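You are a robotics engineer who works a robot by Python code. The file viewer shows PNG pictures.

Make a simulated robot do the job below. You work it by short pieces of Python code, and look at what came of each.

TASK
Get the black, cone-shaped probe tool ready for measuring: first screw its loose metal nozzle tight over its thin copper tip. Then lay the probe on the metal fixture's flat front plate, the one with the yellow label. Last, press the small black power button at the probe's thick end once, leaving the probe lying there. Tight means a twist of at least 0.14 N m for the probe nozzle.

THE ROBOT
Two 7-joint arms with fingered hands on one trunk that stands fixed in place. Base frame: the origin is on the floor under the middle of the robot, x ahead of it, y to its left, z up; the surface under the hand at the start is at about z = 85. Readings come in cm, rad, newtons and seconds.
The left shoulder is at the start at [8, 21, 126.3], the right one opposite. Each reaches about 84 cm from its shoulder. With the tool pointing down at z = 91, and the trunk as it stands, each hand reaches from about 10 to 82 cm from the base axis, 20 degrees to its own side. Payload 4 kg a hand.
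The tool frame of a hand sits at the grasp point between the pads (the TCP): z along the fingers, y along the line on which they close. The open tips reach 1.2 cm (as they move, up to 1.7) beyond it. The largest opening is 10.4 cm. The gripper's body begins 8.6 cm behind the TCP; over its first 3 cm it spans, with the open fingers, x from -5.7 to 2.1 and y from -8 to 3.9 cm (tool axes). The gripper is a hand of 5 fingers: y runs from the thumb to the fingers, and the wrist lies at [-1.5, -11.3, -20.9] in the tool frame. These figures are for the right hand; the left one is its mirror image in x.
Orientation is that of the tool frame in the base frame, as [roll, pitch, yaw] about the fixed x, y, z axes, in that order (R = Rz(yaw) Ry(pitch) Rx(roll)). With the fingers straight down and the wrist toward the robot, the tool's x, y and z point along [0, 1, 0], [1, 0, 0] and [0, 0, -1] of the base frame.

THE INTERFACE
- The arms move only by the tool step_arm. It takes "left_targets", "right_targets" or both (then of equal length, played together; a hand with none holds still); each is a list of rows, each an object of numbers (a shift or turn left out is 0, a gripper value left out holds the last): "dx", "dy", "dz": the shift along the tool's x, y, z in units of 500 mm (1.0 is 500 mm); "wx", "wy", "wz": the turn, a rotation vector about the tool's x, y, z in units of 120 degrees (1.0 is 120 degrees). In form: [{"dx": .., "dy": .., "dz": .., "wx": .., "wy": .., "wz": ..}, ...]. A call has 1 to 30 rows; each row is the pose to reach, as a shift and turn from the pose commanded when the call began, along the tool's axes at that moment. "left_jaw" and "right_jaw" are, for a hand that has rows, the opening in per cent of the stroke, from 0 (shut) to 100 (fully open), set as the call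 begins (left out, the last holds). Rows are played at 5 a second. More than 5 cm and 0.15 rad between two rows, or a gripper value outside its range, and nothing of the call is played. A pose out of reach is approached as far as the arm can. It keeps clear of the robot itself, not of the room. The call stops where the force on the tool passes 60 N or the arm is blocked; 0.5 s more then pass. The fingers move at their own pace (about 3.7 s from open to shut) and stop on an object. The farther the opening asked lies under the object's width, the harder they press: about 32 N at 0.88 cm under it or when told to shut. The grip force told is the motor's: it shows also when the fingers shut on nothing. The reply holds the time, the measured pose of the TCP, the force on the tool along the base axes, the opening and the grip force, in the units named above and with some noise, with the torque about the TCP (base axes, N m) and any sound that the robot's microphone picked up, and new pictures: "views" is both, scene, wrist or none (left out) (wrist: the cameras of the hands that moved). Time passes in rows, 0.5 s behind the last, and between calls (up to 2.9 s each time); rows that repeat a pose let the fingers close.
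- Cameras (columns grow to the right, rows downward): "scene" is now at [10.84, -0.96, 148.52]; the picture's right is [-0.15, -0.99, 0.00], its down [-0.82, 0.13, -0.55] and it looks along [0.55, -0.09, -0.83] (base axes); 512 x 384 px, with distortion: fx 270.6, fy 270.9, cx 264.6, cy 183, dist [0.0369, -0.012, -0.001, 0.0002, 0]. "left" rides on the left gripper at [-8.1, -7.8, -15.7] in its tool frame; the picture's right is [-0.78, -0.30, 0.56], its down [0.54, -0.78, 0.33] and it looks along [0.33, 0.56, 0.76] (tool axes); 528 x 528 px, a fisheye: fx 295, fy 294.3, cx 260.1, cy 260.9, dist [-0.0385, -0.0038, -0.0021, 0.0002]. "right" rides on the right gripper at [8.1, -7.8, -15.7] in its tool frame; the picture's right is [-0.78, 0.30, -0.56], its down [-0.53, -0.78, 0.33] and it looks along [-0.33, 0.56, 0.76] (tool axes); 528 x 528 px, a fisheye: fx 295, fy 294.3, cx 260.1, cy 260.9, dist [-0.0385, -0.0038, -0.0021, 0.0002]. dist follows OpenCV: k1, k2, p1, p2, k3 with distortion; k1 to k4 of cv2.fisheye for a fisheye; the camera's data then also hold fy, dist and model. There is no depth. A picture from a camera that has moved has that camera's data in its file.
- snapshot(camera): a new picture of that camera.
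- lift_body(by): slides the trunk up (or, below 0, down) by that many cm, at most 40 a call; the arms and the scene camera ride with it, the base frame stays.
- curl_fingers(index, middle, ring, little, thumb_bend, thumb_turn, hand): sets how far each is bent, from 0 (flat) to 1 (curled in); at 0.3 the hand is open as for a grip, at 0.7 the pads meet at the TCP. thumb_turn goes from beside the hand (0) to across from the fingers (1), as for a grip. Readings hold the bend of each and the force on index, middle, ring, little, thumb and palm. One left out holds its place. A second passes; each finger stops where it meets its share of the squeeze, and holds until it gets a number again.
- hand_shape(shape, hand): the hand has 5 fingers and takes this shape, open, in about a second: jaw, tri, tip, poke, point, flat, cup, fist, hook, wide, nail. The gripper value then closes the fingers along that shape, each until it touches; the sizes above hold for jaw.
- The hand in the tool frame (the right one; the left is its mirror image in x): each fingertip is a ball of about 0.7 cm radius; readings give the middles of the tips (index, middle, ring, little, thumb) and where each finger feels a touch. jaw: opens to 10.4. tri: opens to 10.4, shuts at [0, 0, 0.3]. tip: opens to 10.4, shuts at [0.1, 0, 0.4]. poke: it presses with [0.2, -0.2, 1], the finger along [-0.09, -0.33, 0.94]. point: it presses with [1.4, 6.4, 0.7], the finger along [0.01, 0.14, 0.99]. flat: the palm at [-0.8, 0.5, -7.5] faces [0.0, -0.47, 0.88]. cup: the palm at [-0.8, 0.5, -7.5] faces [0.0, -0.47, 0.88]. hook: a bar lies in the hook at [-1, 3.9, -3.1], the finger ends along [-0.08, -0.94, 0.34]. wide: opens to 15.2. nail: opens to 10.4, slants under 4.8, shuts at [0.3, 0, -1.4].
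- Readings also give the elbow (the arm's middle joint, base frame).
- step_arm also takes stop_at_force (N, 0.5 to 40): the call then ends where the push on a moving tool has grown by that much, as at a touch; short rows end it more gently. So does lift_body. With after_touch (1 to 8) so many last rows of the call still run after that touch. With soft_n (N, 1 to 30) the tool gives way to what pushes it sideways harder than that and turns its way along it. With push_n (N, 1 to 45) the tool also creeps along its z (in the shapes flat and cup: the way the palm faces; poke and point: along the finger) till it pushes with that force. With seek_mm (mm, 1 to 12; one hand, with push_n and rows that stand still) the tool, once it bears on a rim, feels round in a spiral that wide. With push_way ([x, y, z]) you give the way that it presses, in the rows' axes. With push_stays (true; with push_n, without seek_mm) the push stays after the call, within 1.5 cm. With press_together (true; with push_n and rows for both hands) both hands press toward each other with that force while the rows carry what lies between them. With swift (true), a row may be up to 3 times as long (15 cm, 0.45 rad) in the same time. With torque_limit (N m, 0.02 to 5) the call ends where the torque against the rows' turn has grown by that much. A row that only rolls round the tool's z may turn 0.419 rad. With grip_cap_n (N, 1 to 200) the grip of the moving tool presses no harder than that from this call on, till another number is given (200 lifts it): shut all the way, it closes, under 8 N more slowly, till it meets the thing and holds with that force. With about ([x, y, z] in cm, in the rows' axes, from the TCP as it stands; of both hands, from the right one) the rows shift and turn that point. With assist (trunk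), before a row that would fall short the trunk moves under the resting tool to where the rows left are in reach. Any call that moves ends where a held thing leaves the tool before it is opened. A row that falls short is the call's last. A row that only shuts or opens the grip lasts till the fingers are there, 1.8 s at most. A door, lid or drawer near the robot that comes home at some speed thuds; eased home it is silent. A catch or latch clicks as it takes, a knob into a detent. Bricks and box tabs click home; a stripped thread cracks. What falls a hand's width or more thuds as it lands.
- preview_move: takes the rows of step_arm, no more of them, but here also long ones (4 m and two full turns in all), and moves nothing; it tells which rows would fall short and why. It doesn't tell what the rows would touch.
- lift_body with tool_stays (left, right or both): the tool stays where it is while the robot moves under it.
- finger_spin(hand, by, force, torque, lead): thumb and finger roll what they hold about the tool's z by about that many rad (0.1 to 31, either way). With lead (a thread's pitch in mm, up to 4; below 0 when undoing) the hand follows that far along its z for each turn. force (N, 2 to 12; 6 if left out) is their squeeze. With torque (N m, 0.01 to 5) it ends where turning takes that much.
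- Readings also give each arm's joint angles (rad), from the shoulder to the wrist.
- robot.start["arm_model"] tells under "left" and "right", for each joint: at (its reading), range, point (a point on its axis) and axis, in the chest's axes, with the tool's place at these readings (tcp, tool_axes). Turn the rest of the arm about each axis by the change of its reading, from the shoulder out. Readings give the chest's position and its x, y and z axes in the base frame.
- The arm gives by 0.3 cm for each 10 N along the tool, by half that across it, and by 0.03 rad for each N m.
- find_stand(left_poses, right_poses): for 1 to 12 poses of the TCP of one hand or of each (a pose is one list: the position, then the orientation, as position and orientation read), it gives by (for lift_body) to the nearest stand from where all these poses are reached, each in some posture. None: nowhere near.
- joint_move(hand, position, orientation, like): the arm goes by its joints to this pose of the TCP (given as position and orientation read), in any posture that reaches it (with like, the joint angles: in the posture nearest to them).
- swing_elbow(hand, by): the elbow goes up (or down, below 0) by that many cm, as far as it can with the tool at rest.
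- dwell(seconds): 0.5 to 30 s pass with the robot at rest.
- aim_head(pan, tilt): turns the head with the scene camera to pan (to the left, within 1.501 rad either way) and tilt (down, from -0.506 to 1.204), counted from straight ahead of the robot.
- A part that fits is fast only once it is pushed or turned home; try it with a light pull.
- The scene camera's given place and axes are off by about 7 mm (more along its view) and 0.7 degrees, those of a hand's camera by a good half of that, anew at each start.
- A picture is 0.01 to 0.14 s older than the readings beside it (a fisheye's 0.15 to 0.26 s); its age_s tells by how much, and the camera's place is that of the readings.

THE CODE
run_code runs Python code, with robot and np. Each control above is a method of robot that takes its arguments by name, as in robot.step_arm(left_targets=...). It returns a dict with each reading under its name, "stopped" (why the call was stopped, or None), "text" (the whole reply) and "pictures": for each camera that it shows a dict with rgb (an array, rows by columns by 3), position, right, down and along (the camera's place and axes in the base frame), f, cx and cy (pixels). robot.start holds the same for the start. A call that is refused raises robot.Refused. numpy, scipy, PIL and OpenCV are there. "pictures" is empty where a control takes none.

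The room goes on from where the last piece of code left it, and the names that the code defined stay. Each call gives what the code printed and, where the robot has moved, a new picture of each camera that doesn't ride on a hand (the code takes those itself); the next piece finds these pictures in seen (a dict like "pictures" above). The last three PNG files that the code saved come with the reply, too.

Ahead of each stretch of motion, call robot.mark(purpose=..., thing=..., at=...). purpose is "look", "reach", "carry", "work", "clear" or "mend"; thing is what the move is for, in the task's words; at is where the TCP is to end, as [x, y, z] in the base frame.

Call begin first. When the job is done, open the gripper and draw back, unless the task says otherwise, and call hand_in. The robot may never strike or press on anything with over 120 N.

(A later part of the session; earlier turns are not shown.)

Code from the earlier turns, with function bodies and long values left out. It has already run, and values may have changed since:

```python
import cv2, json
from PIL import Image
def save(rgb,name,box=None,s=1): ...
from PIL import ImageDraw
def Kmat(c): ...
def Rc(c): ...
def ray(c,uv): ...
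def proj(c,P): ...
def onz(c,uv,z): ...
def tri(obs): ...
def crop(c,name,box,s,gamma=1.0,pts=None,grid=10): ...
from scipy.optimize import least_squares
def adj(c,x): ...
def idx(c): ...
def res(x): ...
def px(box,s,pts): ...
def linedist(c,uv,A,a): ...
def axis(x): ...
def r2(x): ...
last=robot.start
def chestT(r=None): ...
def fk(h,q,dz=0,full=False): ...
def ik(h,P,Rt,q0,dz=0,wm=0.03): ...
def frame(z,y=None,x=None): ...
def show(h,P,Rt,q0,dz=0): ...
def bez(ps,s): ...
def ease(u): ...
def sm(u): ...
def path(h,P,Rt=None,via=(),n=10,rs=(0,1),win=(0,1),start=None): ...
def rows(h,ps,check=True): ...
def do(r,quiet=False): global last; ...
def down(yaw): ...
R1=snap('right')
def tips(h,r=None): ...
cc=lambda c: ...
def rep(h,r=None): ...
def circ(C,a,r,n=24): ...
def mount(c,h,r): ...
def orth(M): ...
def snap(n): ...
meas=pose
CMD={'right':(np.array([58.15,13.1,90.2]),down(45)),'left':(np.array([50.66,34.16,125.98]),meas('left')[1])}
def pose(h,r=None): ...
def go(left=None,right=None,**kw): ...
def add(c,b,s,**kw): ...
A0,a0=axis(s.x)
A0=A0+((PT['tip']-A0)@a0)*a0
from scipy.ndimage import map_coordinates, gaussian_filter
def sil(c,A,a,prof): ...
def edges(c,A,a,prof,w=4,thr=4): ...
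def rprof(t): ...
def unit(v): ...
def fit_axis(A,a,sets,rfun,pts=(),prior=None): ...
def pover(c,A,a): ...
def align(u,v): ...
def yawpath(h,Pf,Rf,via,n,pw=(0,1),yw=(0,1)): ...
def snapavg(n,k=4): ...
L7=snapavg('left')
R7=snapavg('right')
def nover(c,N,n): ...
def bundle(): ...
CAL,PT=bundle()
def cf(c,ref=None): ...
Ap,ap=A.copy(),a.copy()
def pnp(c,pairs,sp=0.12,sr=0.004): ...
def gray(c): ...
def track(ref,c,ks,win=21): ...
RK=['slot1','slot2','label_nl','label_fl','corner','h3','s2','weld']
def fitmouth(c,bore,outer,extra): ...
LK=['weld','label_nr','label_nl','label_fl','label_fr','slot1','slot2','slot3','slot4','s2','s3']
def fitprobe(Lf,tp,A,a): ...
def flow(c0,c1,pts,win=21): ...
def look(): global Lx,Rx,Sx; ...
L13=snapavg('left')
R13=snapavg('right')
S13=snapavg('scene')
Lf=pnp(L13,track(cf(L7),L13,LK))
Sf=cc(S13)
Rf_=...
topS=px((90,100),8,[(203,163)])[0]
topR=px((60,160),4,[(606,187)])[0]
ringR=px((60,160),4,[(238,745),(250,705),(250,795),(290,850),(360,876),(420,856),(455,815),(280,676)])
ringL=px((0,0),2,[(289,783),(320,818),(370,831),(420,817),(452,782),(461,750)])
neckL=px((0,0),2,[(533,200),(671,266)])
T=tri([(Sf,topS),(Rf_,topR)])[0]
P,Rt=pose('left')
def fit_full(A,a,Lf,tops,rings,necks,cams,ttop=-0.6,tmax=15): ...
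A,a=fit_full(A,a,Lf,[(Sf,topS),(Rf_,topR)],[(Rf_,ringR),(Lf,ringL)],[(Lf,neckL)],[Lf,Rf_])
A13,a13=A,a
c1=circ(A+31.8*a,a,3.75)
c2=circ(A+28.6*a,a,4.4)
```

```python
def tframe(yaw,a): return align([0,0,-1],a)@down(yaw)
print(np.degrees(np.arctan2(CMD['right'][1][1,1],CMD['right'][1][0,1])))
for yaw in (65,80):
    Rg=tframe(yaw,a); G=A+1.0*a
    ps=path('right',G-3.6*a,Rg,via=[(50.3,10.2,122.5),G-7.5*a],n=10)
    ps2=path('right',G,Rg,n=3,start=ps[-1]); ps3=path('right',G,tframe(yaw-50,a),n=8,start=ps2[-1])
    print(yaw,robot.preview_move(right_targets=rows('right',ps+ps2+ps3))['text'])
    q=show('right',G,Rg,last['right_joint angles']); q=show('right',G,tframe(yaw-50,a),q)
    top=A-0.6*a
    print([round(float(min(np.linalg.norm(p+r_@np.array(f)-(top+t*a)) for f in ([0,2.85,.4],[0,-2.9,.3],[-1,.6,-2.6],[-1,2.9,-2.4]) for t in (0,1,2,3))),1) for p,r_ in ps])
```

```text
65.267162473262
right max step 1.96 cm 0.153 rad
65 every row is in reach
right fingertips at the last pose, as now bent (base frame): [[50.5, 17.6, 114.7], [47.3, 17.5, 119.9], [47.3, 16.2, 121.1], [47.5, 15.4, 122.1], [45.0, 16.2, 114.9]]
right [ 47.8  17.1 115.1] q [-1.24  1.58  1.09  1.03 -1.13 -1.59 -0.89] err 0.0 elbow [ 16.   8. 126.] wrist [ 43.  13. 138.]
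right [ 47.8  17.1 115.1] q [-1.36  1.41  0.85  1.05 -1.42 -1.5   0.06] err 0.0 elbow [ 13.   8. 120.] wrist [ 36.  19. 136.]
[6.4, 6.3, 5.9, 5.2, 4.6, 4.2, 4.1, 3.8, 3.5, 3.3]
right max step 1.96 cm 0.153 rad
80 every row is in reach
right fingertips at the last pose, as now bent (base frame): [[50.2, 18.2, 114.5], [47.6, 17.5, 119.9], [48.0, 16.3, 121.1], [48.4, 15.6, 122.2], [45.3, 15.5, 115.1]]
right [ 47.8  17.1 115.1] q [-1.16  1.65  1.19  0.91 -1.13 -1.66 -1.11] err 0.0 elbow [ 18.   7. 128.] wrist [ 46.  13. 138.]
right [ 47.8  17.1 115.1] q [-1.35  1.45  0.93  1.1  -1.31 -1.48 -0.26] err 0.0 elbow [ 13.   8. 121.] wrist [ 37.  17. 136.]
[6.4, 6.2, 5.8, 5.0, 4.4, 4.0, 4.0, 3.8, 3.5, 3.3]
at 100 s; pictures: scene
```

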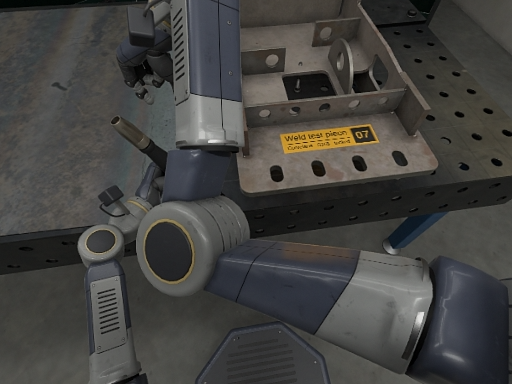

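```python
Rg=tframe(80,a); G=A+1.0*a
robot.mark(purpose='mend',thing='metal nozzle on the slipped probe',at=G.round(1).tolist())
go(right=path('right',G-3.2*a,Rg,via=[(50.3,10.2,122.5),G-7.5*a],n=10),right_jaw=42)
print(last['left_contact_force'],last['left_finger forces'],last['left_width'])
L14=snapavg('left'); R14=snapavg('right'); S14=snapavg('scene')
print(flow(L13,L14,[(268,98),(336,131),(290,58),(361,88),(150,395),(226,385)]))
Pr,Rr=pose('right')
crop(R14,'r.png',(105,260,300,400),5.2,0.6,pts=np.r_[nover(cc(R14),Pr+1.6*Rr[:,2],Rr[:,2]),proj(cc(R14),circ(Pr+30.8*Rr[:,2],Rr[:,2],4.4))])
crop(S14,'a.png',(70,60,190,180),8,0.6)
crop(L14,'l.png',(0,0,528,528),1.6,0.7,grid=50)
```

```text
right max step 1.95 cm 0.055 rad
t 101.8 stopped: None
  right_position [47.55, 17.94, 118.17]
  right_orientation [-2.842, 0.117, 2.98]
  right_contact_force [1.1, -0.3, -0.5]
  right_wrist_torque [-0.05, -0.02, 0.01]
  right_width 4.35
  right_gripper_force 0.1
  right_shape tip
  right_bend [0.53, 0.93, 0.95, 0.97, 0.54, 1.0]
  right_finger forces [0.1, 0.0, 0.0, 0.0, 0.0, 0.0]
  right_fingertips [[-0.01, 2.89, 0.37], [-0.86, -0.34, -4.82], [-2.49, -0.65, -5.51], [-3.62, -0.9, -6.17], [-0.04, -3.05, 0.29]]
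  right_joint angles [-1.016, 1.538, 0.674, 0.845, -0.618, -1.869, -0.909]
  right_elbow [22.54, 5.41, 123.48]
  right joints allow a turn about the tool's z of [2.094, -0.698]
  cmd [ 47.55  18.03 118.11]
[-1.2, -2.6, 4.1] [19.6, 4.1, 4.2, 0.1, 27.2, 0.1] 1.93
[[-0.46, 0.23], [-0.38, 0.04], [-0.57, 0.32], [-0.22, 0.09], [0.07, -0.15], [0.15, -0.14]]
at 102 s; pictures: scene, r.png, a.png, l.png
```

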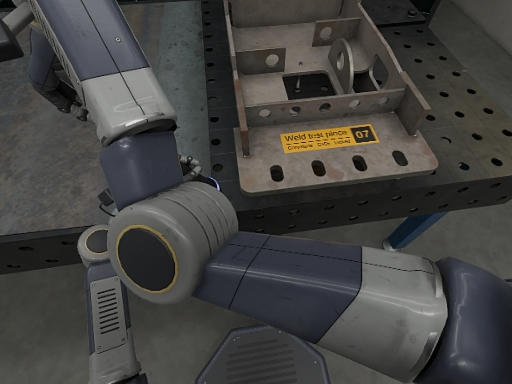

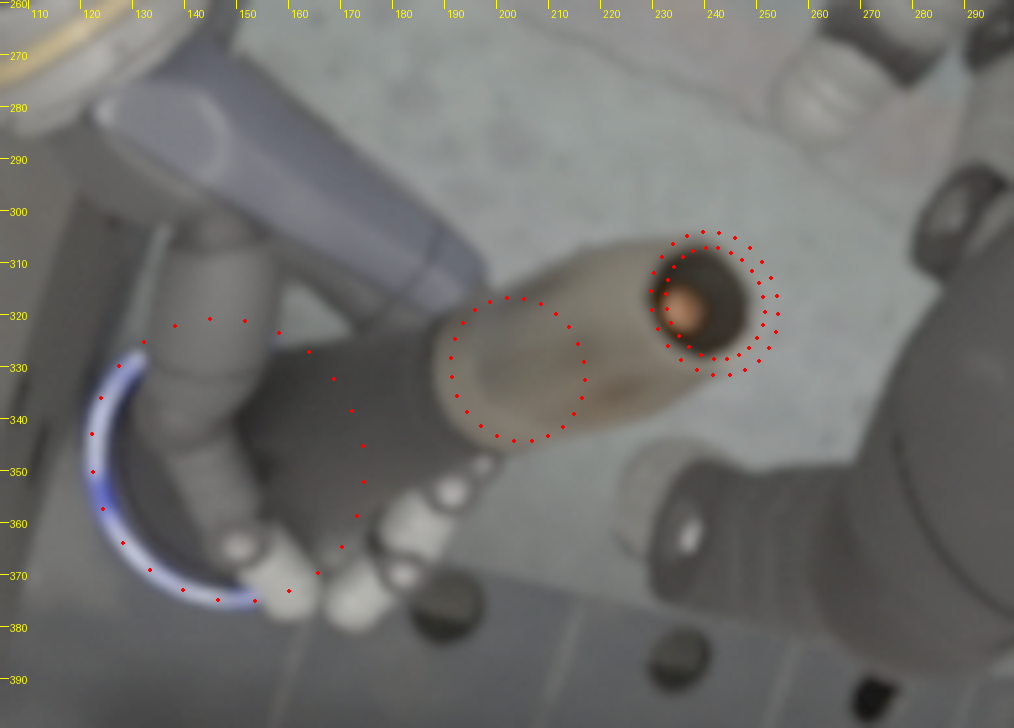

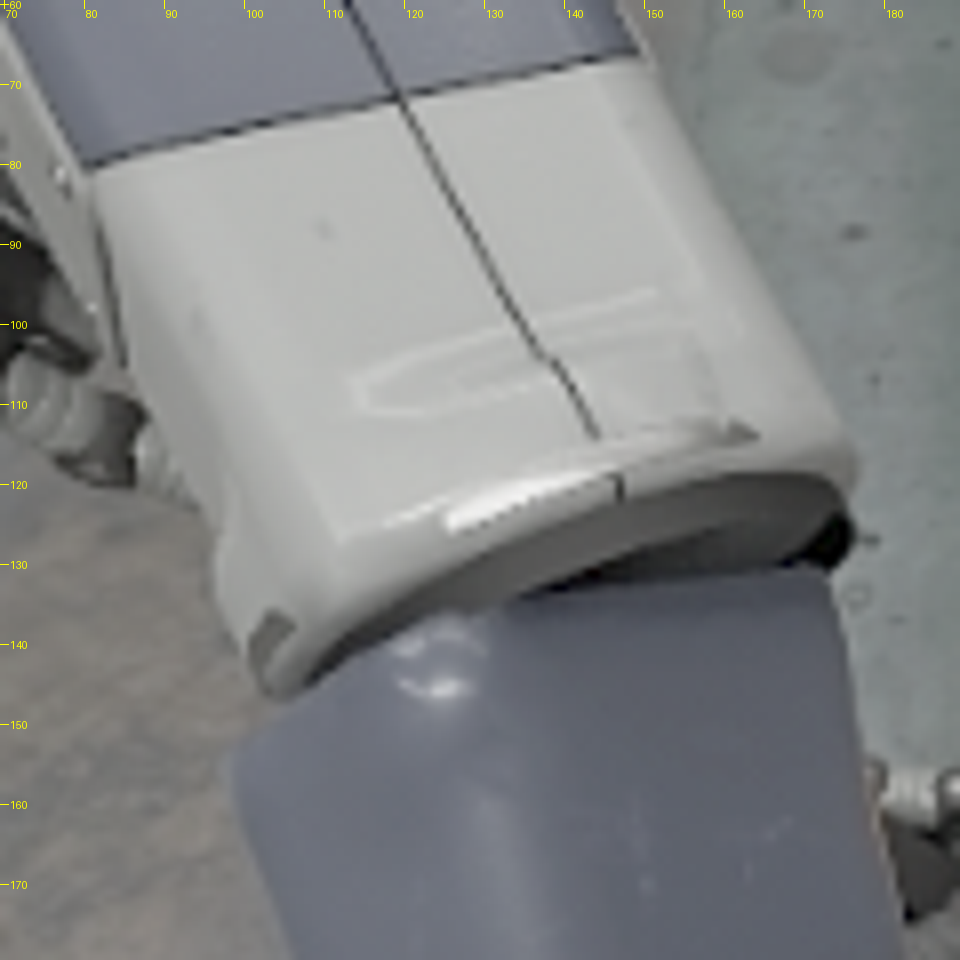

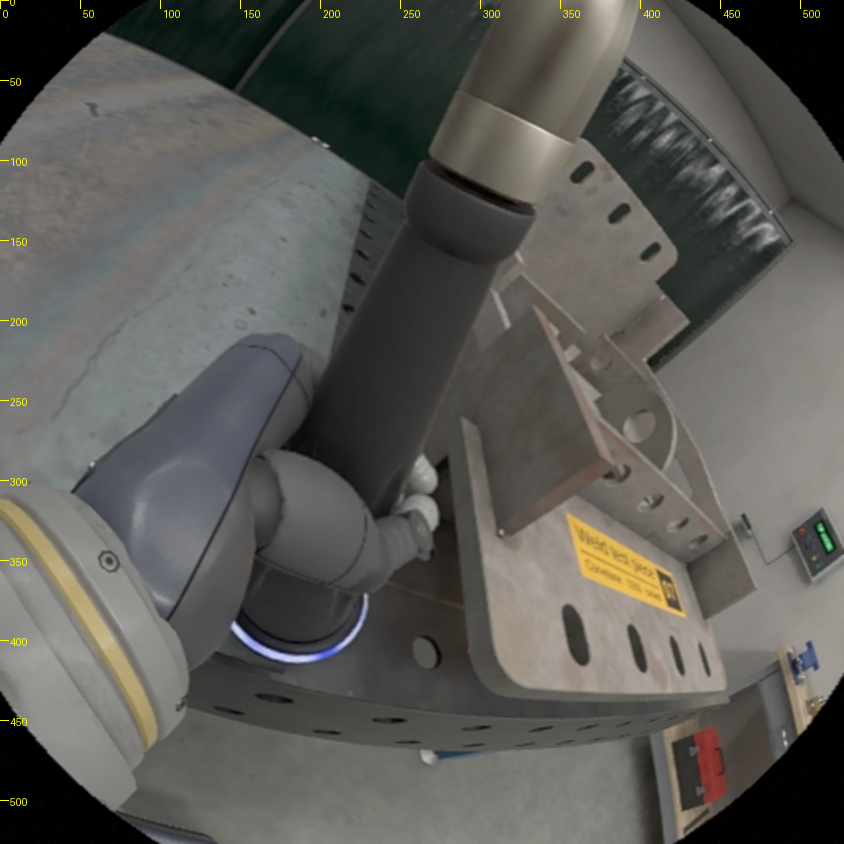

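```python
Pr,Rr=pose('right'); G=Pr+Rr@[0.02,-0.12,3.2]
robot.mark(purpose='reach',thing='metal nozzle',at=G.round(1).tolist())
r=go(right=path('right',G,n=4),right_jaw=33)
Rq=snap('right')
def hole(c,u0=(266.6,306),rad=22):
    g=gaussian_filter(c['rgb'][...,2].astype(float),0.7); x0,y0=int(u0[0]-rad),int(u0[1]-rad); w=g[y0:y0+2*rad,x0:x0+2*rad]
    from scipy.ndimage import label,binary_fill_holes,center_of_mass
    lb,n=label(w<0.5*(w.min()+np.median(w))); best=None
    for i in range(1,n+1):
        pts=np.argwhere(lb==i)[:,::-1].astype(np.int32)
        if len(pts)<60: continue
        m=cv2.moments(cv2.convexHull(pts)); cxy=np.array([x0+m['m10']/m['m00'],y0+m['m01']/m['m00']])
        if best is None or np.linalg.norm(cxy-u0)<np.linalg.norm(best[0]-u0): best=(cxy.round(1),m['m00'])
    return best
h=hole(Rq); print('hole',h,hole(R7))
if not r['stopped'] and h and np.linalg.norm(h[0]-[266.6,306])<5:
    robot.mark(purpose='work',thing='metal nozzle, screwed onto the probe',at=G.round(1).tolist())
    r=do(robot.finger_spin(hand='right',by=2.5,force=6,lead=2.0))
def look():
    global Lx,Rx
    Lx=snapavg('left'); Rx=snapavg('right')
    print('flow',flow(L13,Lx,[(262,120),(325,145),(150,395),(226,385)]),'hole',hole(Rx))
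    crop(Lx,'l.png',(230,0,430,170),5,0.6)
    crop(Rx,'r.png',(105,260,300,400),5.2,0.6)
    crop(Lx,'t.png',(488,310,528,370),8,0.9,grid=0).rotate(60,expand=True).save('t.png')
look()
```

```text
right max step 1.05 cm 0.000 rad
t 103.1 stopped: None
  right_position [47.63, 16.9, 115.16]
  right_orientation [-2.843, 0.117, 2.983]
  right_contact_force [-0.7, -0.2, -0.3]
  right_wrist_torque [0.03, -0.01, -0.04]
  right_width 3.41
  right_gripper_force 0.1
  right_shape tip
  right_bend [0.56, 0.93, 0.95, 0.96, 0.57, 1.0]
  right_finger forces [0.0, 0.1, 0.0, 0.0, 0.0, 0.0]
  right_fingertips [[-0.05, 2.41, 0.41], [-0.83, -0.4, -4.72], [-2.47, -0.67, -5.65], [-3.68, -0.79, -6.1], [-0.06, -2.49, 0.26]]
  right_joint angles [-1.025, 1.449, 0.682, 0.935, -0.597, -1.861, -0.949]
  right_elbow [22.14, 4.87, 120.95]
  right joints allow a turn about the tool's z of [2.269, -0.698]
  cmd [ 47.73  16.94 115.1 ]
hole (array([271.2, 308.7]), 484.5) (array([266.2, 306.2]), 349.0)
flow [[0.15, -0.25], [0.08, 0.23], [0.05, -0.12], [-0.04, -0.31]] hole (array([271. , 308.8]), 476.0)
at 103 s; pictures: scene, l.png, r.png, t.png
```

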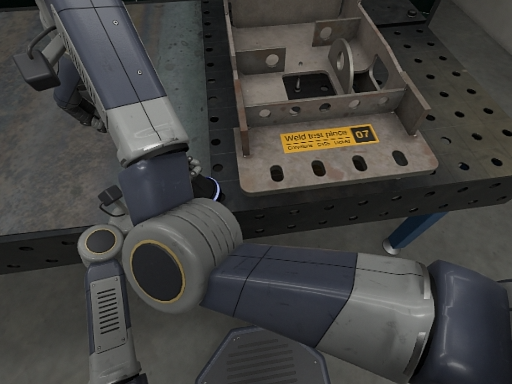

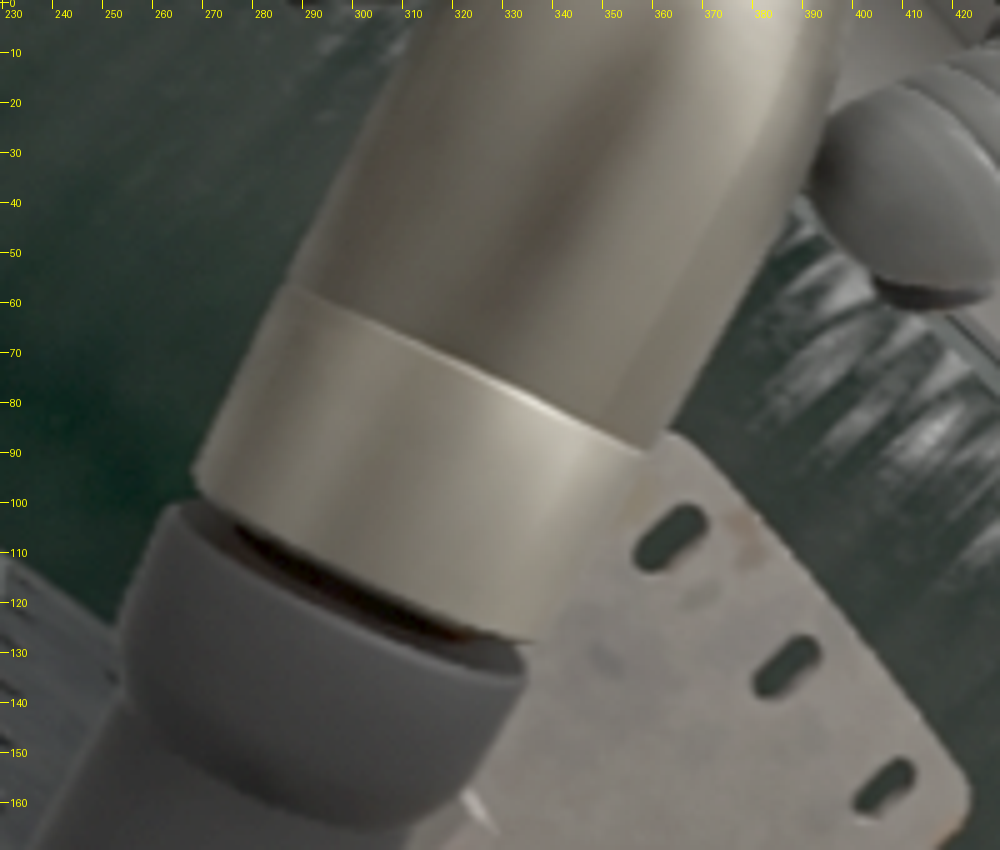

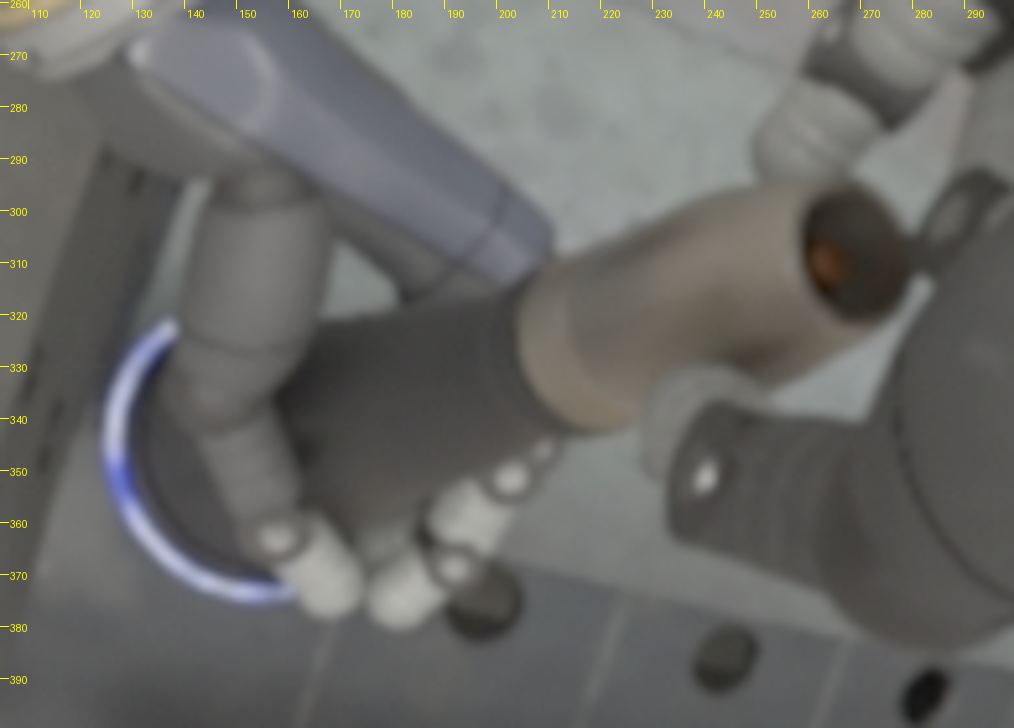

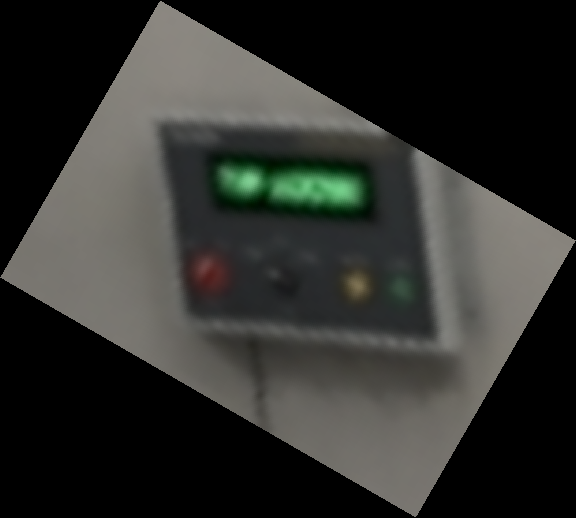

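```python
L15=Lx
robot.mark(purpose='work',thing='metal nozzle, screwed onto the probe',at=G.round(1).tolist())
r=do(robot.finger_spin(hand='right',by=3.0,force=6,lead=2.0))
look()
```

```text
time_s: 116.3
left_position: [50.07, 8.17, 99.07]
left_orientation: [-3.12, 1.349, 1.938]
left_contact_force: [-0.3, -2.5, 4.1]
left_mean force: [-0.7, -2.04, 3.77]
left_wrist_torque: [-0.14, 0.08, 0.04]
left_width: 1.92
left_gripper_force: 32.2
left_shape: jaw
left_bend: [0.71, 0.72, 0.59, 0.46, 0.64, 1.0]
left_finger forces: [20.4, 3.9, 4.0, 0.0, 28.0, 0.0]
left_fingertips: [[-0.64, 0.66, 0.11], [1.02, 0.86, -0.14], [2.72, 2.26, -0.19], [4.16, 3.99, -1.13], [-0.06, -0.79, -0.22]]
left_touch: [[-0.9, 2.26, -4.61], [1.31, 0.77, -0.76], [2.92, 1.98, -0.44], -, [0.15, -1.8, -2.72]]
left_joint angles: [0.836, -0.138, -0.648, 1.805, 1.121, -0.827, 0.211]
left_elbow: [3.28, 17.71, 96.79]
right_position: [47.78, 16.94, 115.04]
right_orientation: [-2.843, 0.117, 2.977]
right_contact_force: [-0.4, -1.0, 0.7]
right_mean force: [0.1, 0.12, 0.14]
right_wrist_torque: [-0.01, -0.02, 0.04]
right_width: 2.69
right_gripper_force: 0.0
right_shape: tip
right_bend: [0.59, 0.96, 0.97, 0.98, 0.63, 1.0]
right_finger forces: [0.0, 0.0, 0.1, 0.0, 0.0, 0.0]
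right_fingertips: [[0.76, 2.04, 0.41], [-0.95, -0.25, -5.21], [-2.48, -0.61, -5.87], [-3.66, -0.69, -6.52], [-0.72, -2.11, 0.27]]
right_joint angles: [-1.025, 1.447, 0.682, 0.935, -0.595, -1.859, -0.949]
right_elbow: [22.14, 4.87, 120.95]
trunk travel left (down, up): [-63.8, 20.2]
chest position: [0.18, 0.11, 126.21]
chest axes: [[1.0, 0.0, -0.0016], [0.0, 1.0, -0.0007], [0.0016, 0.0007, 1.0]]
head pan, tilt: [-0.154, 0.983]
fingers rolled: 3.002
strokes: 5
flow [[-0.13, -0.02], [0.1, 0.64], [0.03, -0.23], [0.0, -0.54]] hole (array([268. , 308.9]), 398.5)
at 116 s; pictures: scene, l.png, r.png, t.png
```

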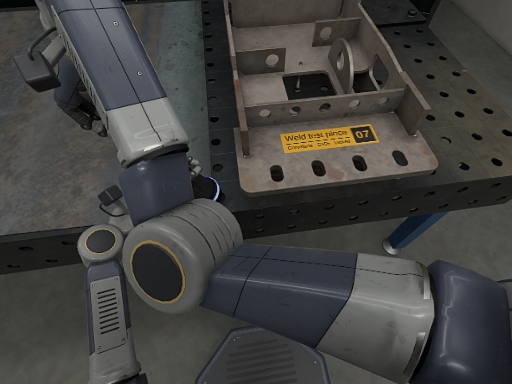

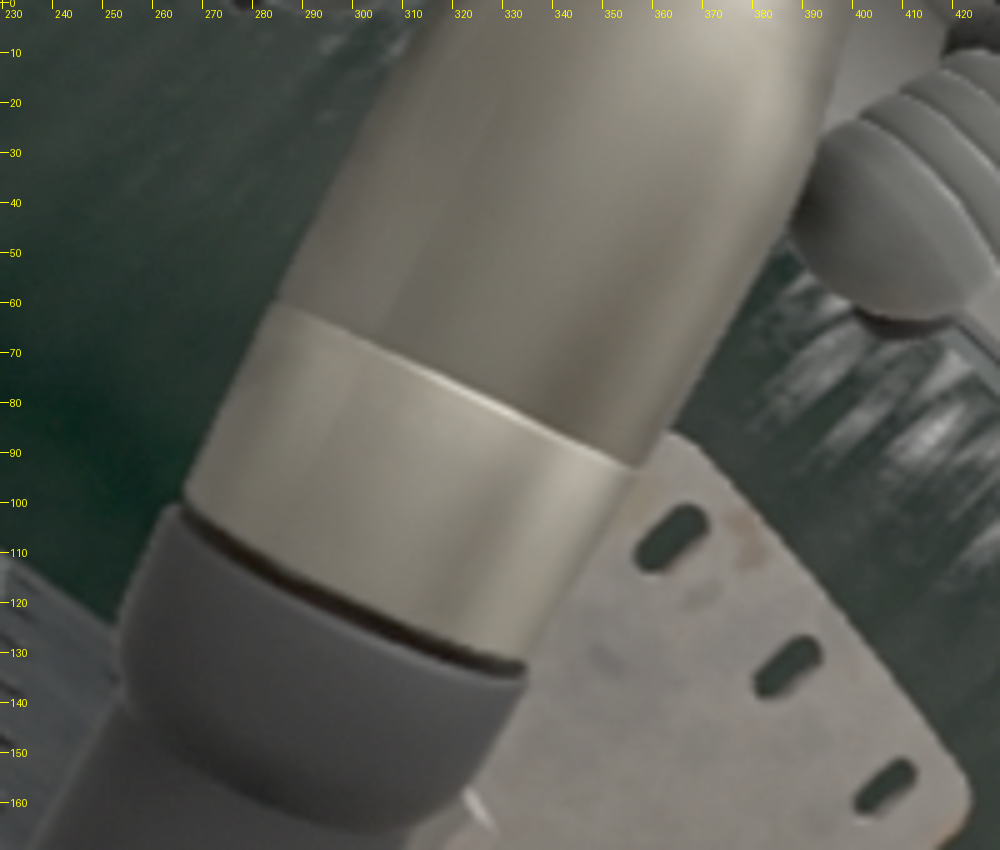

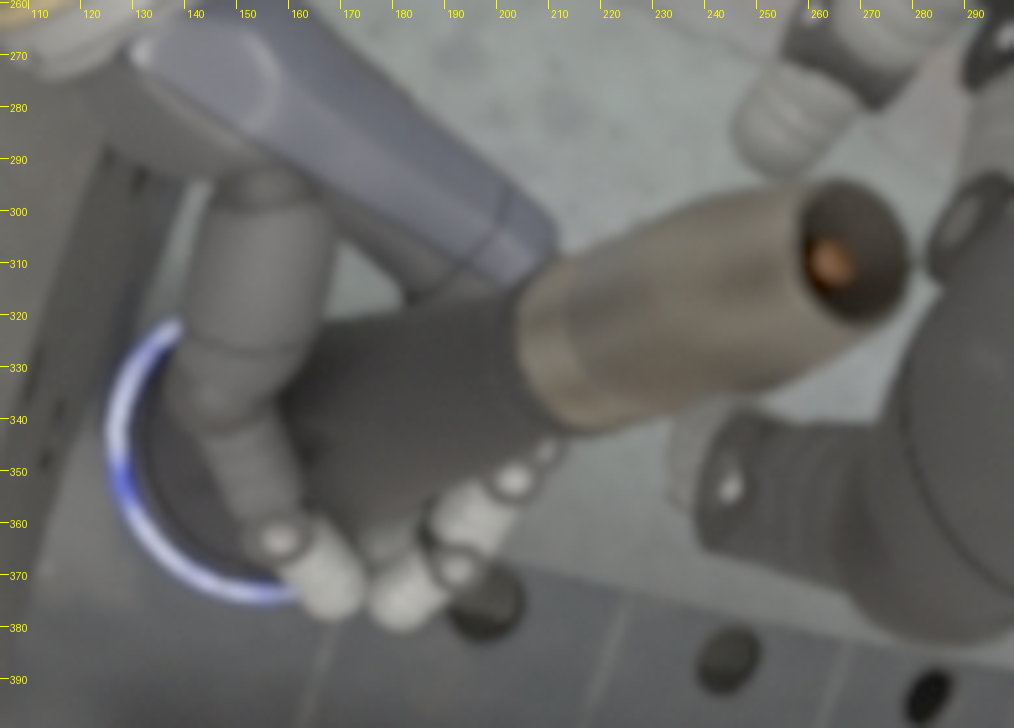

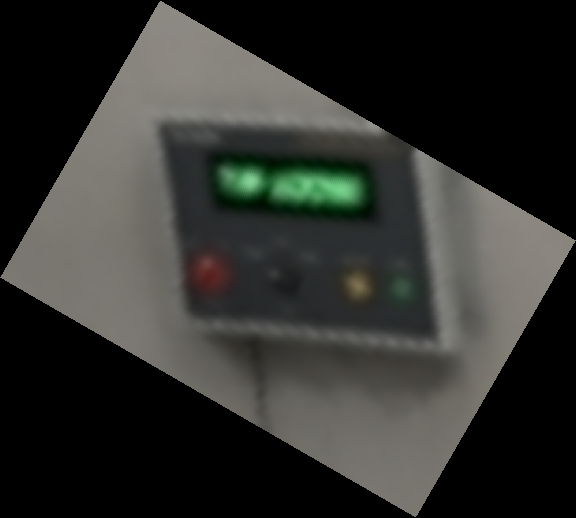

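```python
L16=Lx
r=do(robot.finger_spin(hand='right',by=3.6,force=6,lead=2.5))
look()
```

```text
time_s: 137.1
left_position: [50.01, 8.21, 99.2]
left_orientation: [3.136, 1.347, 1.913]
left_contact_force: [0.9, -2.7, 4.9]
left_mean force: [-0.82, -1.56, 3.82]
left_wrist_torque: [-0.04, -0.09, -0.05]
left_width: 1.38
left_gripper_force: 31.9
left_shape: jaw
left_bend: [0.71, 0.74, 0.62, 0.45, 0.65, 1.0]
left_finger forces: [22.2, 5.0, 2.8, 0.1, 25.6, 0.0]
left_fingertips: [[-0.56, 0.58, 0.16], [1.11, 0.24, -0.42], [2.8, 2.02, -0.14], [4.2, 4.09, -1.15], [-0.01, -0.35, 0.03]]
left_touch: [[-0.83, 2.22, -4.82], [1.62, 2.02, -1.95], [2.94, 1.77, -0.58], -, [0.1, -1.92, -3.44]]
left_joint angles: [0.836, -0.136, -0.648, 1.805, 1.126, -0.826, 0.204]
left_elbow: [3.28, 17.71, 96.79]
right_position: [47.74, 16.85, 114.86]
right_orientation: [-2.842, 0.117, 2.977]
right_contact_force: [-0.7, -0.1, -0.8]
right_mean force: [0.04, -0.22, 0.0]
right_wrist_torque: [0.0, -0.03, 0.01]
right_width: 2.6
right_gripper_force: 0.0
right_shape: tip
right_bend: [0.58, 0.95, 0.97, 0.98, 0.64, 1.0]
right_finger forces: [0.0, 0.1, 0.1, 0.0, 0.1, 0.1]
right_fingertips: [[0.53, 2.19, 0.37], [-0.86, -0.27, -5.08], [-2.44, -0.56, -5.8], [-3.65, -0.85, -6.53], [-0.75, -2.15, 0.37]]
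right_joint angles: [-1.026, 1.442, 0.682, 0.942, -0.595, -1.861, -0.951]
right_elbow: [22.01, 4.79, 120.77]
trunk travel left (down, up): [-63.8, 20.2]
chest position: [0.19, 0.1, 126.21]
chest axes: [[1.0, 0.0, -0.0016], [0.0, 1.0, -0.0006], [0.0016, 0.0006, 1.0]]
head pan, tilt: [-0.154, 0.983]
fingers rolled: 3.613
strokes: 9
flow [[4.52, -1.39], [5.91, 9.12], [-1.14, 0.26], [-10.21, -6.53]] hole (array([253.9, 309.5]), 493.5)
at 137 s; pictures: scene, l.png, r.png, t.png
```

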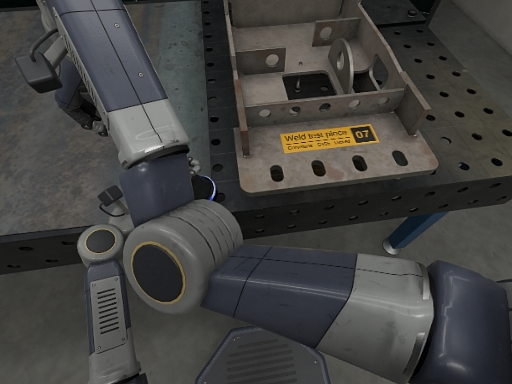

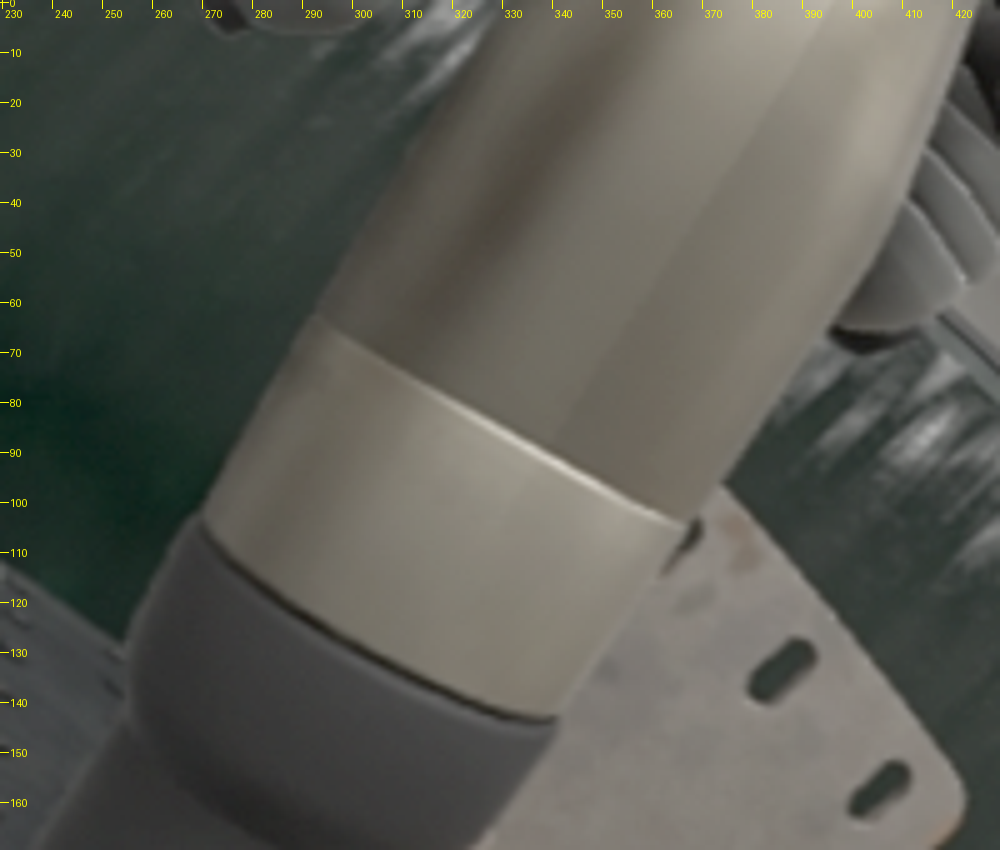

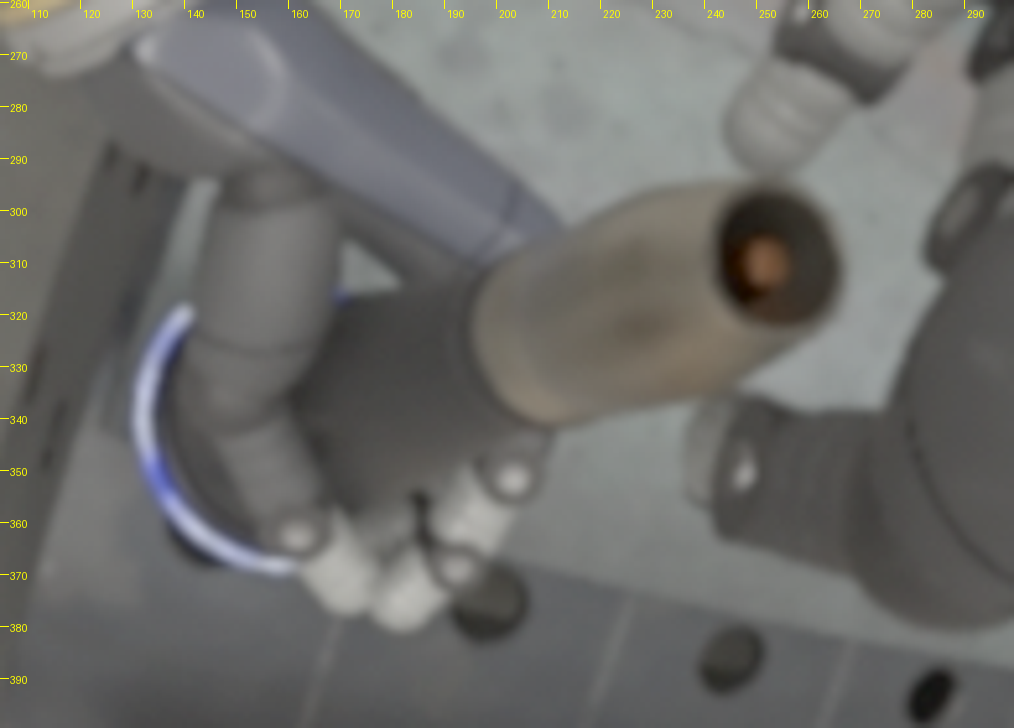

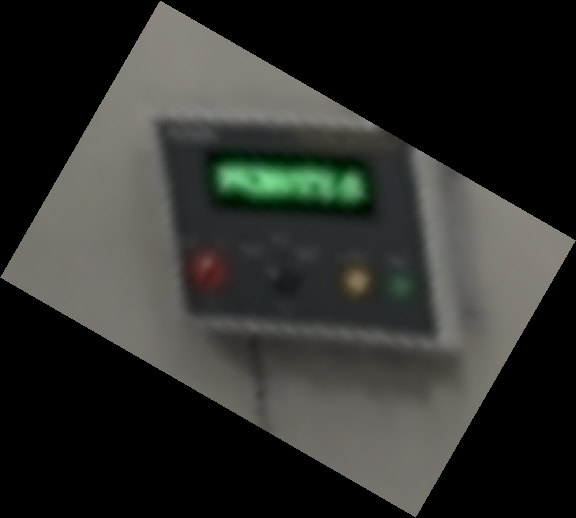

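```python
L17,R17=Lx,Rx
CMD['right']=(CMD['right'][0]+0.24*CMD['right'][1][:,2],CMD['right'][1]); print(CMD['right'][0])
R17=snapavg('right')
Lf=pnp(L17,track(cf(L7),L17,LK)); b=(105,260)
Rf_=pnp(R17,[(PT['h3'],px(b,5.2,[(489,601)])[0]),(PT['h2'],px(b,5.2,[(731,656)])[0]),(PT['h1'],px(b,5.2,[(933,696)])[0])])
ringR=px(b,5.2,[(176,306),(147,345),(132,410),(142,470),(175,525),(230,563),(285,575)])
crop(L17,'l.png',(100,0,450,440),2.4,0.7,grid=50)
big=snapavg('left',20)
crop(big,'t.png',(498,318,528,354),20,1.0,grid=0).rotate(62,expand=True,resample=Image.BICUBIC).save('t.png')
S17=snapavg('scene'); crop(S17,'a.png',(170,140,240,215),12,0.6)
```

```text
[ 47.74254168  16.86757083 114.87710295]
[[-1.7999999523162842, -0.10000000149011612], [-1.2000000476837158, -0.20000000298023224], [-1.7999999523162842, -0.30000001192092896], [-1.5, 0.20000000298023224], [-1.2000000476837158, -0.20000000298023224], [-2.0, -0.4000000059604645], [-1.7000000476837158, -0.4000000059604645], [-1.2999999523162842, 0.0], [-1.2000000476837158, -0.30000001192092896], [-0.699999988079071, 0.699999988079071], [-1.2000000476837158, 0.10000000149011612]]
pnp [ 0.117 -0.021 -0.131 -0.     0.002  0.   ] 2.5
pnp [-0.01   0.029  0.007 -0.001 -0.001  0.   ] 0.7
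at 137 s; pictures: l.png, t.png, a.png
```

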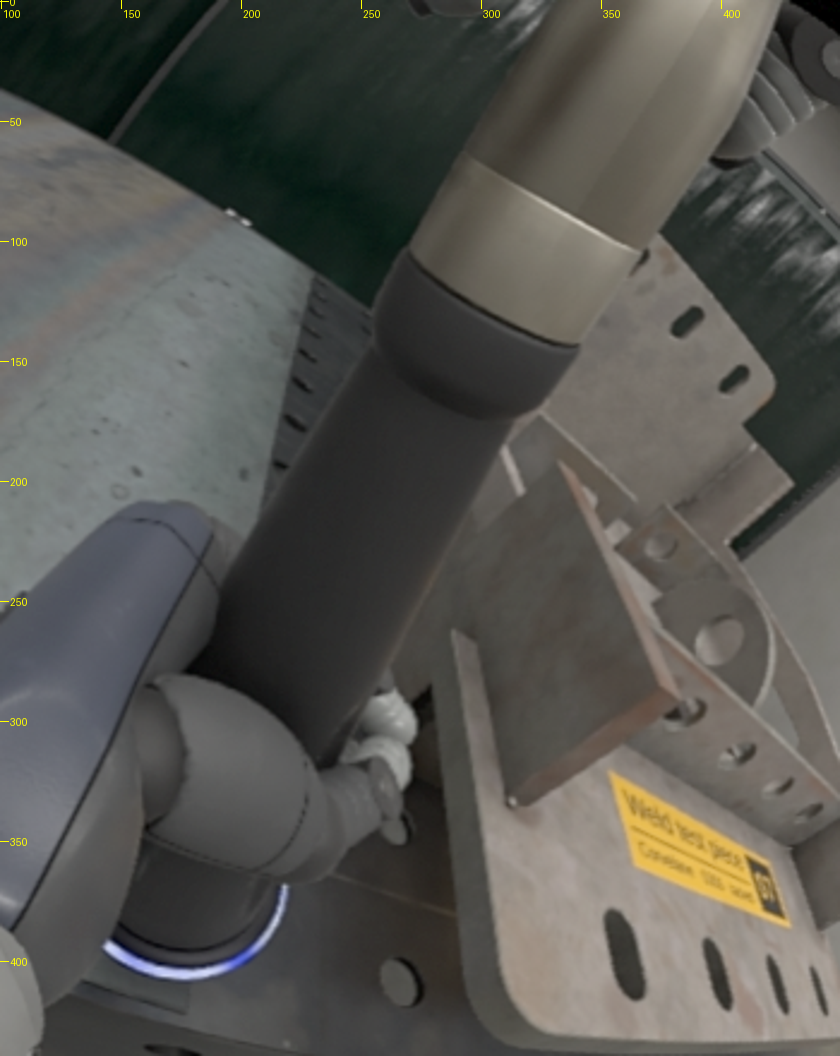

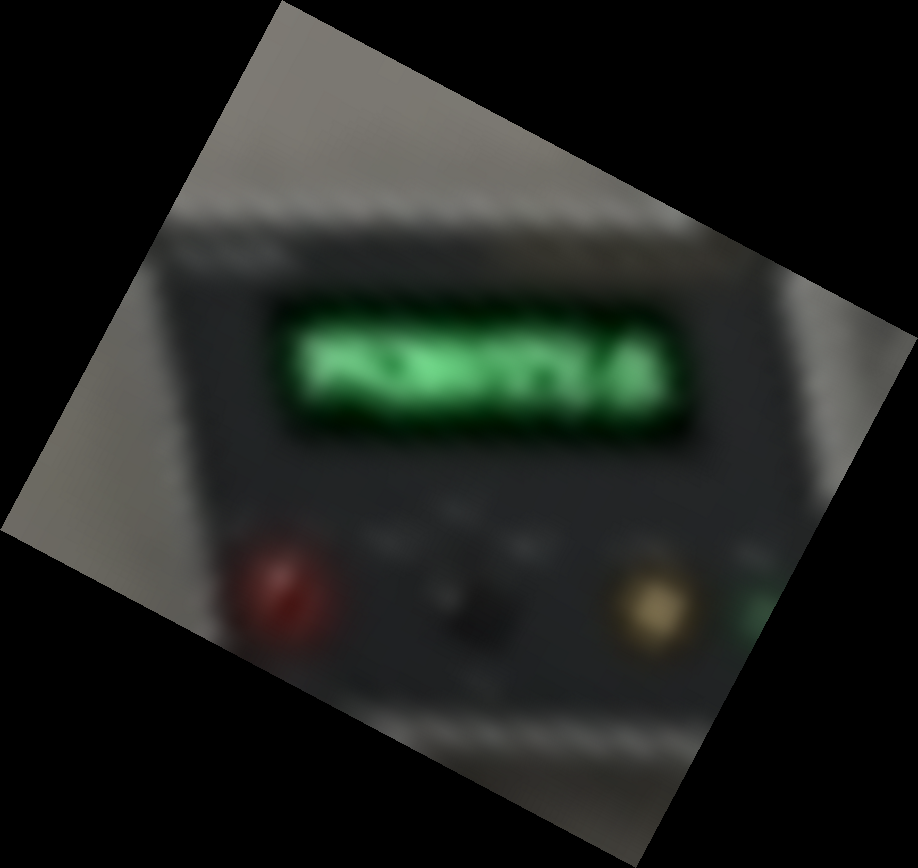

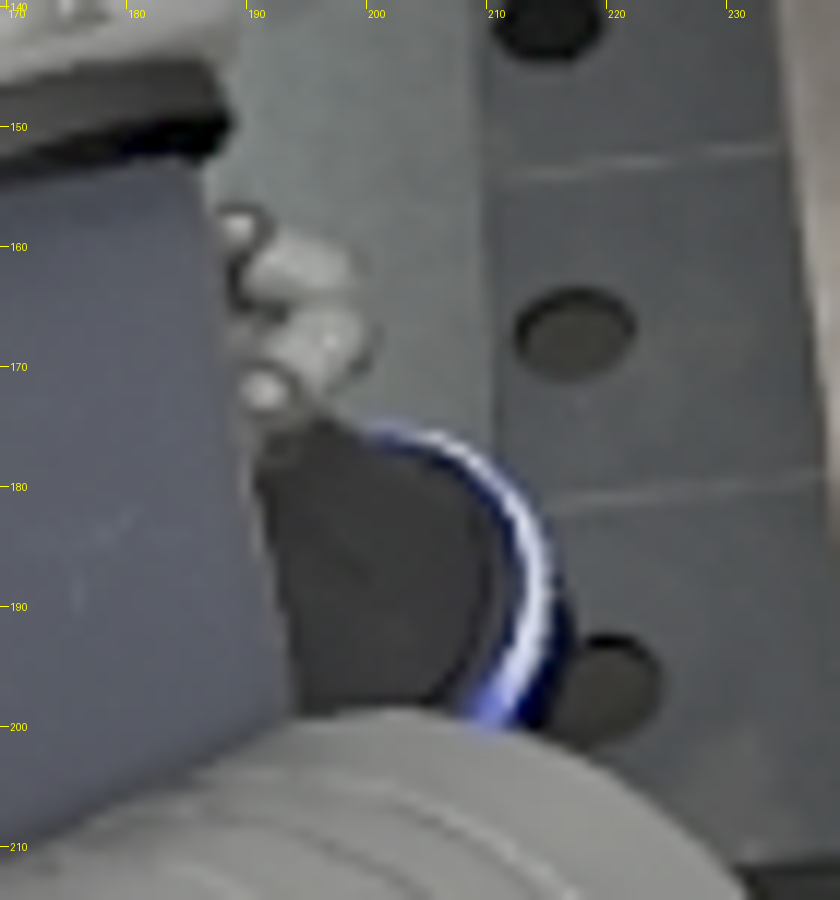

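```python
b=(100,0)
ringL=px(b,2.4,[(103,946),(140,971),(190,981),(240,968),(275,935),(289,890)])
neckL=px((230,0),5,[(198,516),(558,722)])
topR=(254.3,308.7)
A,a=fit_full(A13,a13,Lf,[(Rf_,topR)],[(Rf_,ringR),(Lf,ringL)],[(Lf,neckL)],[Lf],ttop=-0.4)
A17,a17=A,a
P,Rt=pose('left'); Pr,Rr=pose('right')
print('tilt',np.degrees(np.arccos(-a[2])),'left tool',(Rt.T@(A-P)).round(2),(Rt.T@a).round(3))
def in_tool(cfit,c,X,vec=False):
    c0=cc(c); Pt,Rt_=c['tool']; M=Rc(c0)@Rc(cfit).T
    return Rt_.T@(M@X) if vec else Rt_.T@(c0['position']+M@(X-cfit['position'])-Pt)
print('right tool: top',in_tool(Rf_,R17,A-0.4*a).round(2),'axis',in_tool(Rf_,R17,a,True).round(3),'t1.6',in_tool(Rf_,R17,A+1.6*a).round(2))
c1=circ(A+31.3*a,a,3.75); print('low',c1[c1[:,2].argmin()],'end centre',A+31.3*a)
crop(L17,'l.png',(120,0,450,430),2.4,0.7,grid=50,pts=pover(Lf,A,a))
crop(R17,'r.png',(105,260,300,400),5.2,0.6,pts=np.r_[pover(Rf_,A,a),nover(Rf_,A-0.4*a,a)])
```

```text
probe [ 46.6   16.84 116.15] [ 0.124 -0.257 -0.959] 0.048 0.14
probe [ 46.61  16.87 116.13] [ 0.123 -0.257 -0.959] 0.032 0.12
probe [ 46.62  16.87 116.13] [ 0.123 -0.257 -0.958] 0.034 0.11
tilt 16.565790949633136 left tool [-14.83  -0.46 -12.85] [0.872 0.027 0.488]
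right tool: top [ 0.97 -0.55 -1.71] axis [-0.047  0.062  0.997] t1.6 [ 0.88 -0.42  0.29]
low [49.01826618 12.11042217 85.06261097] end centre [50.48047186  8.82679889 86.13138256]
at 137 s; pictures: l.png, r.png
```

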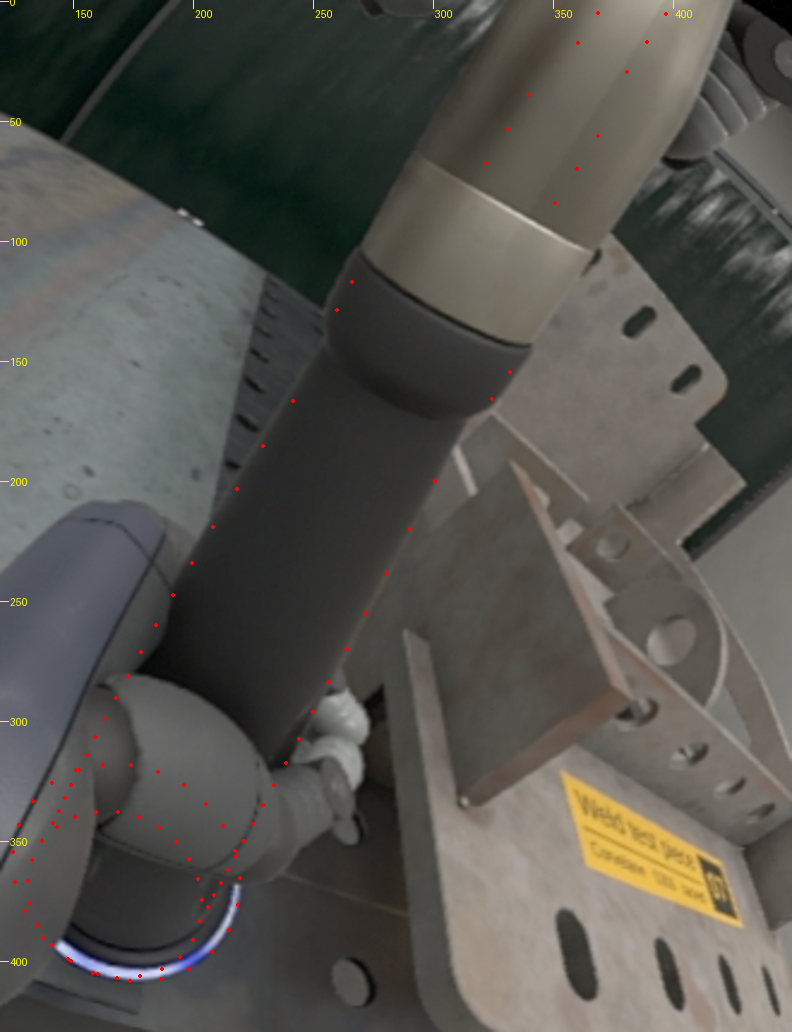

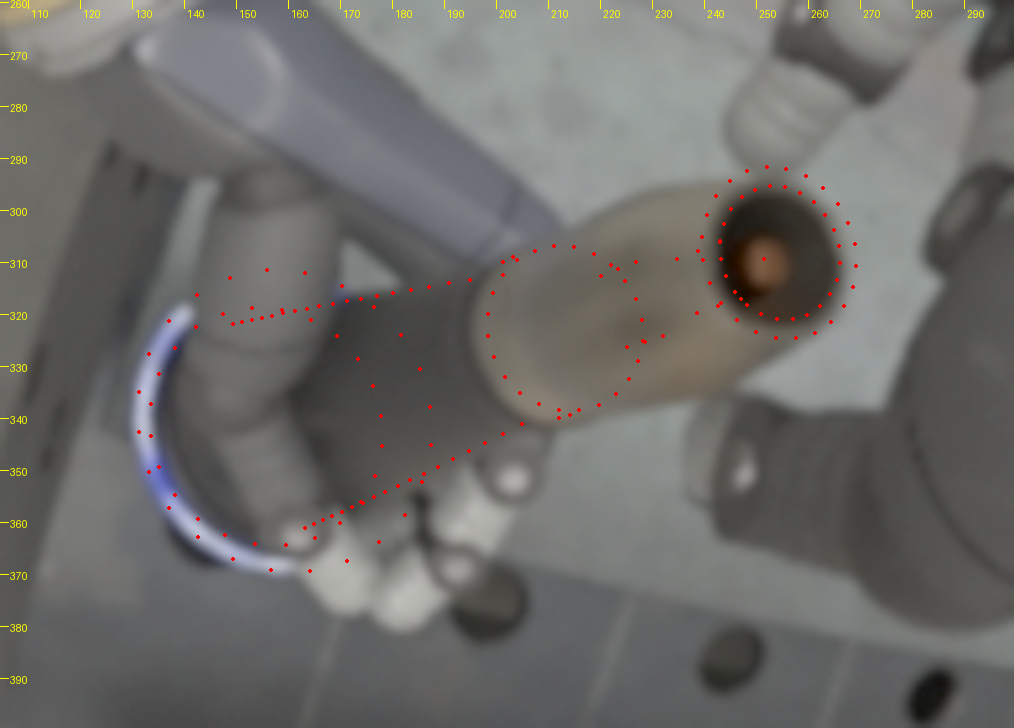

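```python
def rfull(t): return np.interp(t,[8,27.3,27.5,28.1,28.3,28.9,29.2,31.3],[1.18,3.22,3.8,4.0,4.35,4.35,3.78,3.7])
def unwrap(c,A,a,up,lo=20,hi=110):
    up=unit(up-(up@a)*a); sd=np.cross(a,up); ph=np.radians(np.arange(-180,180,0.5)); ts=np.arange(9,31.3,0.12)
    T,PH=np.meshgrid(ts,ph,indexing='ij'); Nn=np.cos(PH)[...,None]*up+np.sin(PH)[...,None]*sd
    X=A+T[...,None]*a+rfull(T)[...,None]*Nn; U=proj(c,X.reshape(-1,3)).reshape(*T.shape,2).astype(np.float32)
    im=cv2.remap(c['rgb'],U[...,0],U[...,1],cv2.INTER_CUBIC).astype(float)
    out=np.clip((im-lo)/(hi-lo),0,1)*255; rg=(T>28)&(T<29.1); out[rg]=im[rg]
    vis=((np.array(c['position'])-X)*(Nn-np.where(rg,1.5,0.106)[...,None]*a)).sum(-1)>0; out[~vis]=(60,0,0)
    return out.astype(np.uint8)
upL=-pose('left')[1][:,2]
L13f={**Lf,'rgb':L13['rgb']}
ims=[unwrap(cf(R1),A0,a0,np.array([0,0,1.]),10,100),unwrap(cf(L7),Ap,ap,upL,30,75),unwrap(L13f,A13,a13,upL,30,75),unwrap(Lf,A17,a17,upL,30,75),unwrap(Rf_,A17,a17,upL,15,60),unwrap(cc(S17),A17,a17,upL,5,50)]
im=Image.fromarray(np.vstack(ims)); d_=ImageDraw.Draw(im)
for p in range(-180,180,45): d_.text(((p+180)*2,0),'|'+str(p),fill='yellow')
im.save('u.png')
```

```text
at 137 s; pictures: u.png
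```

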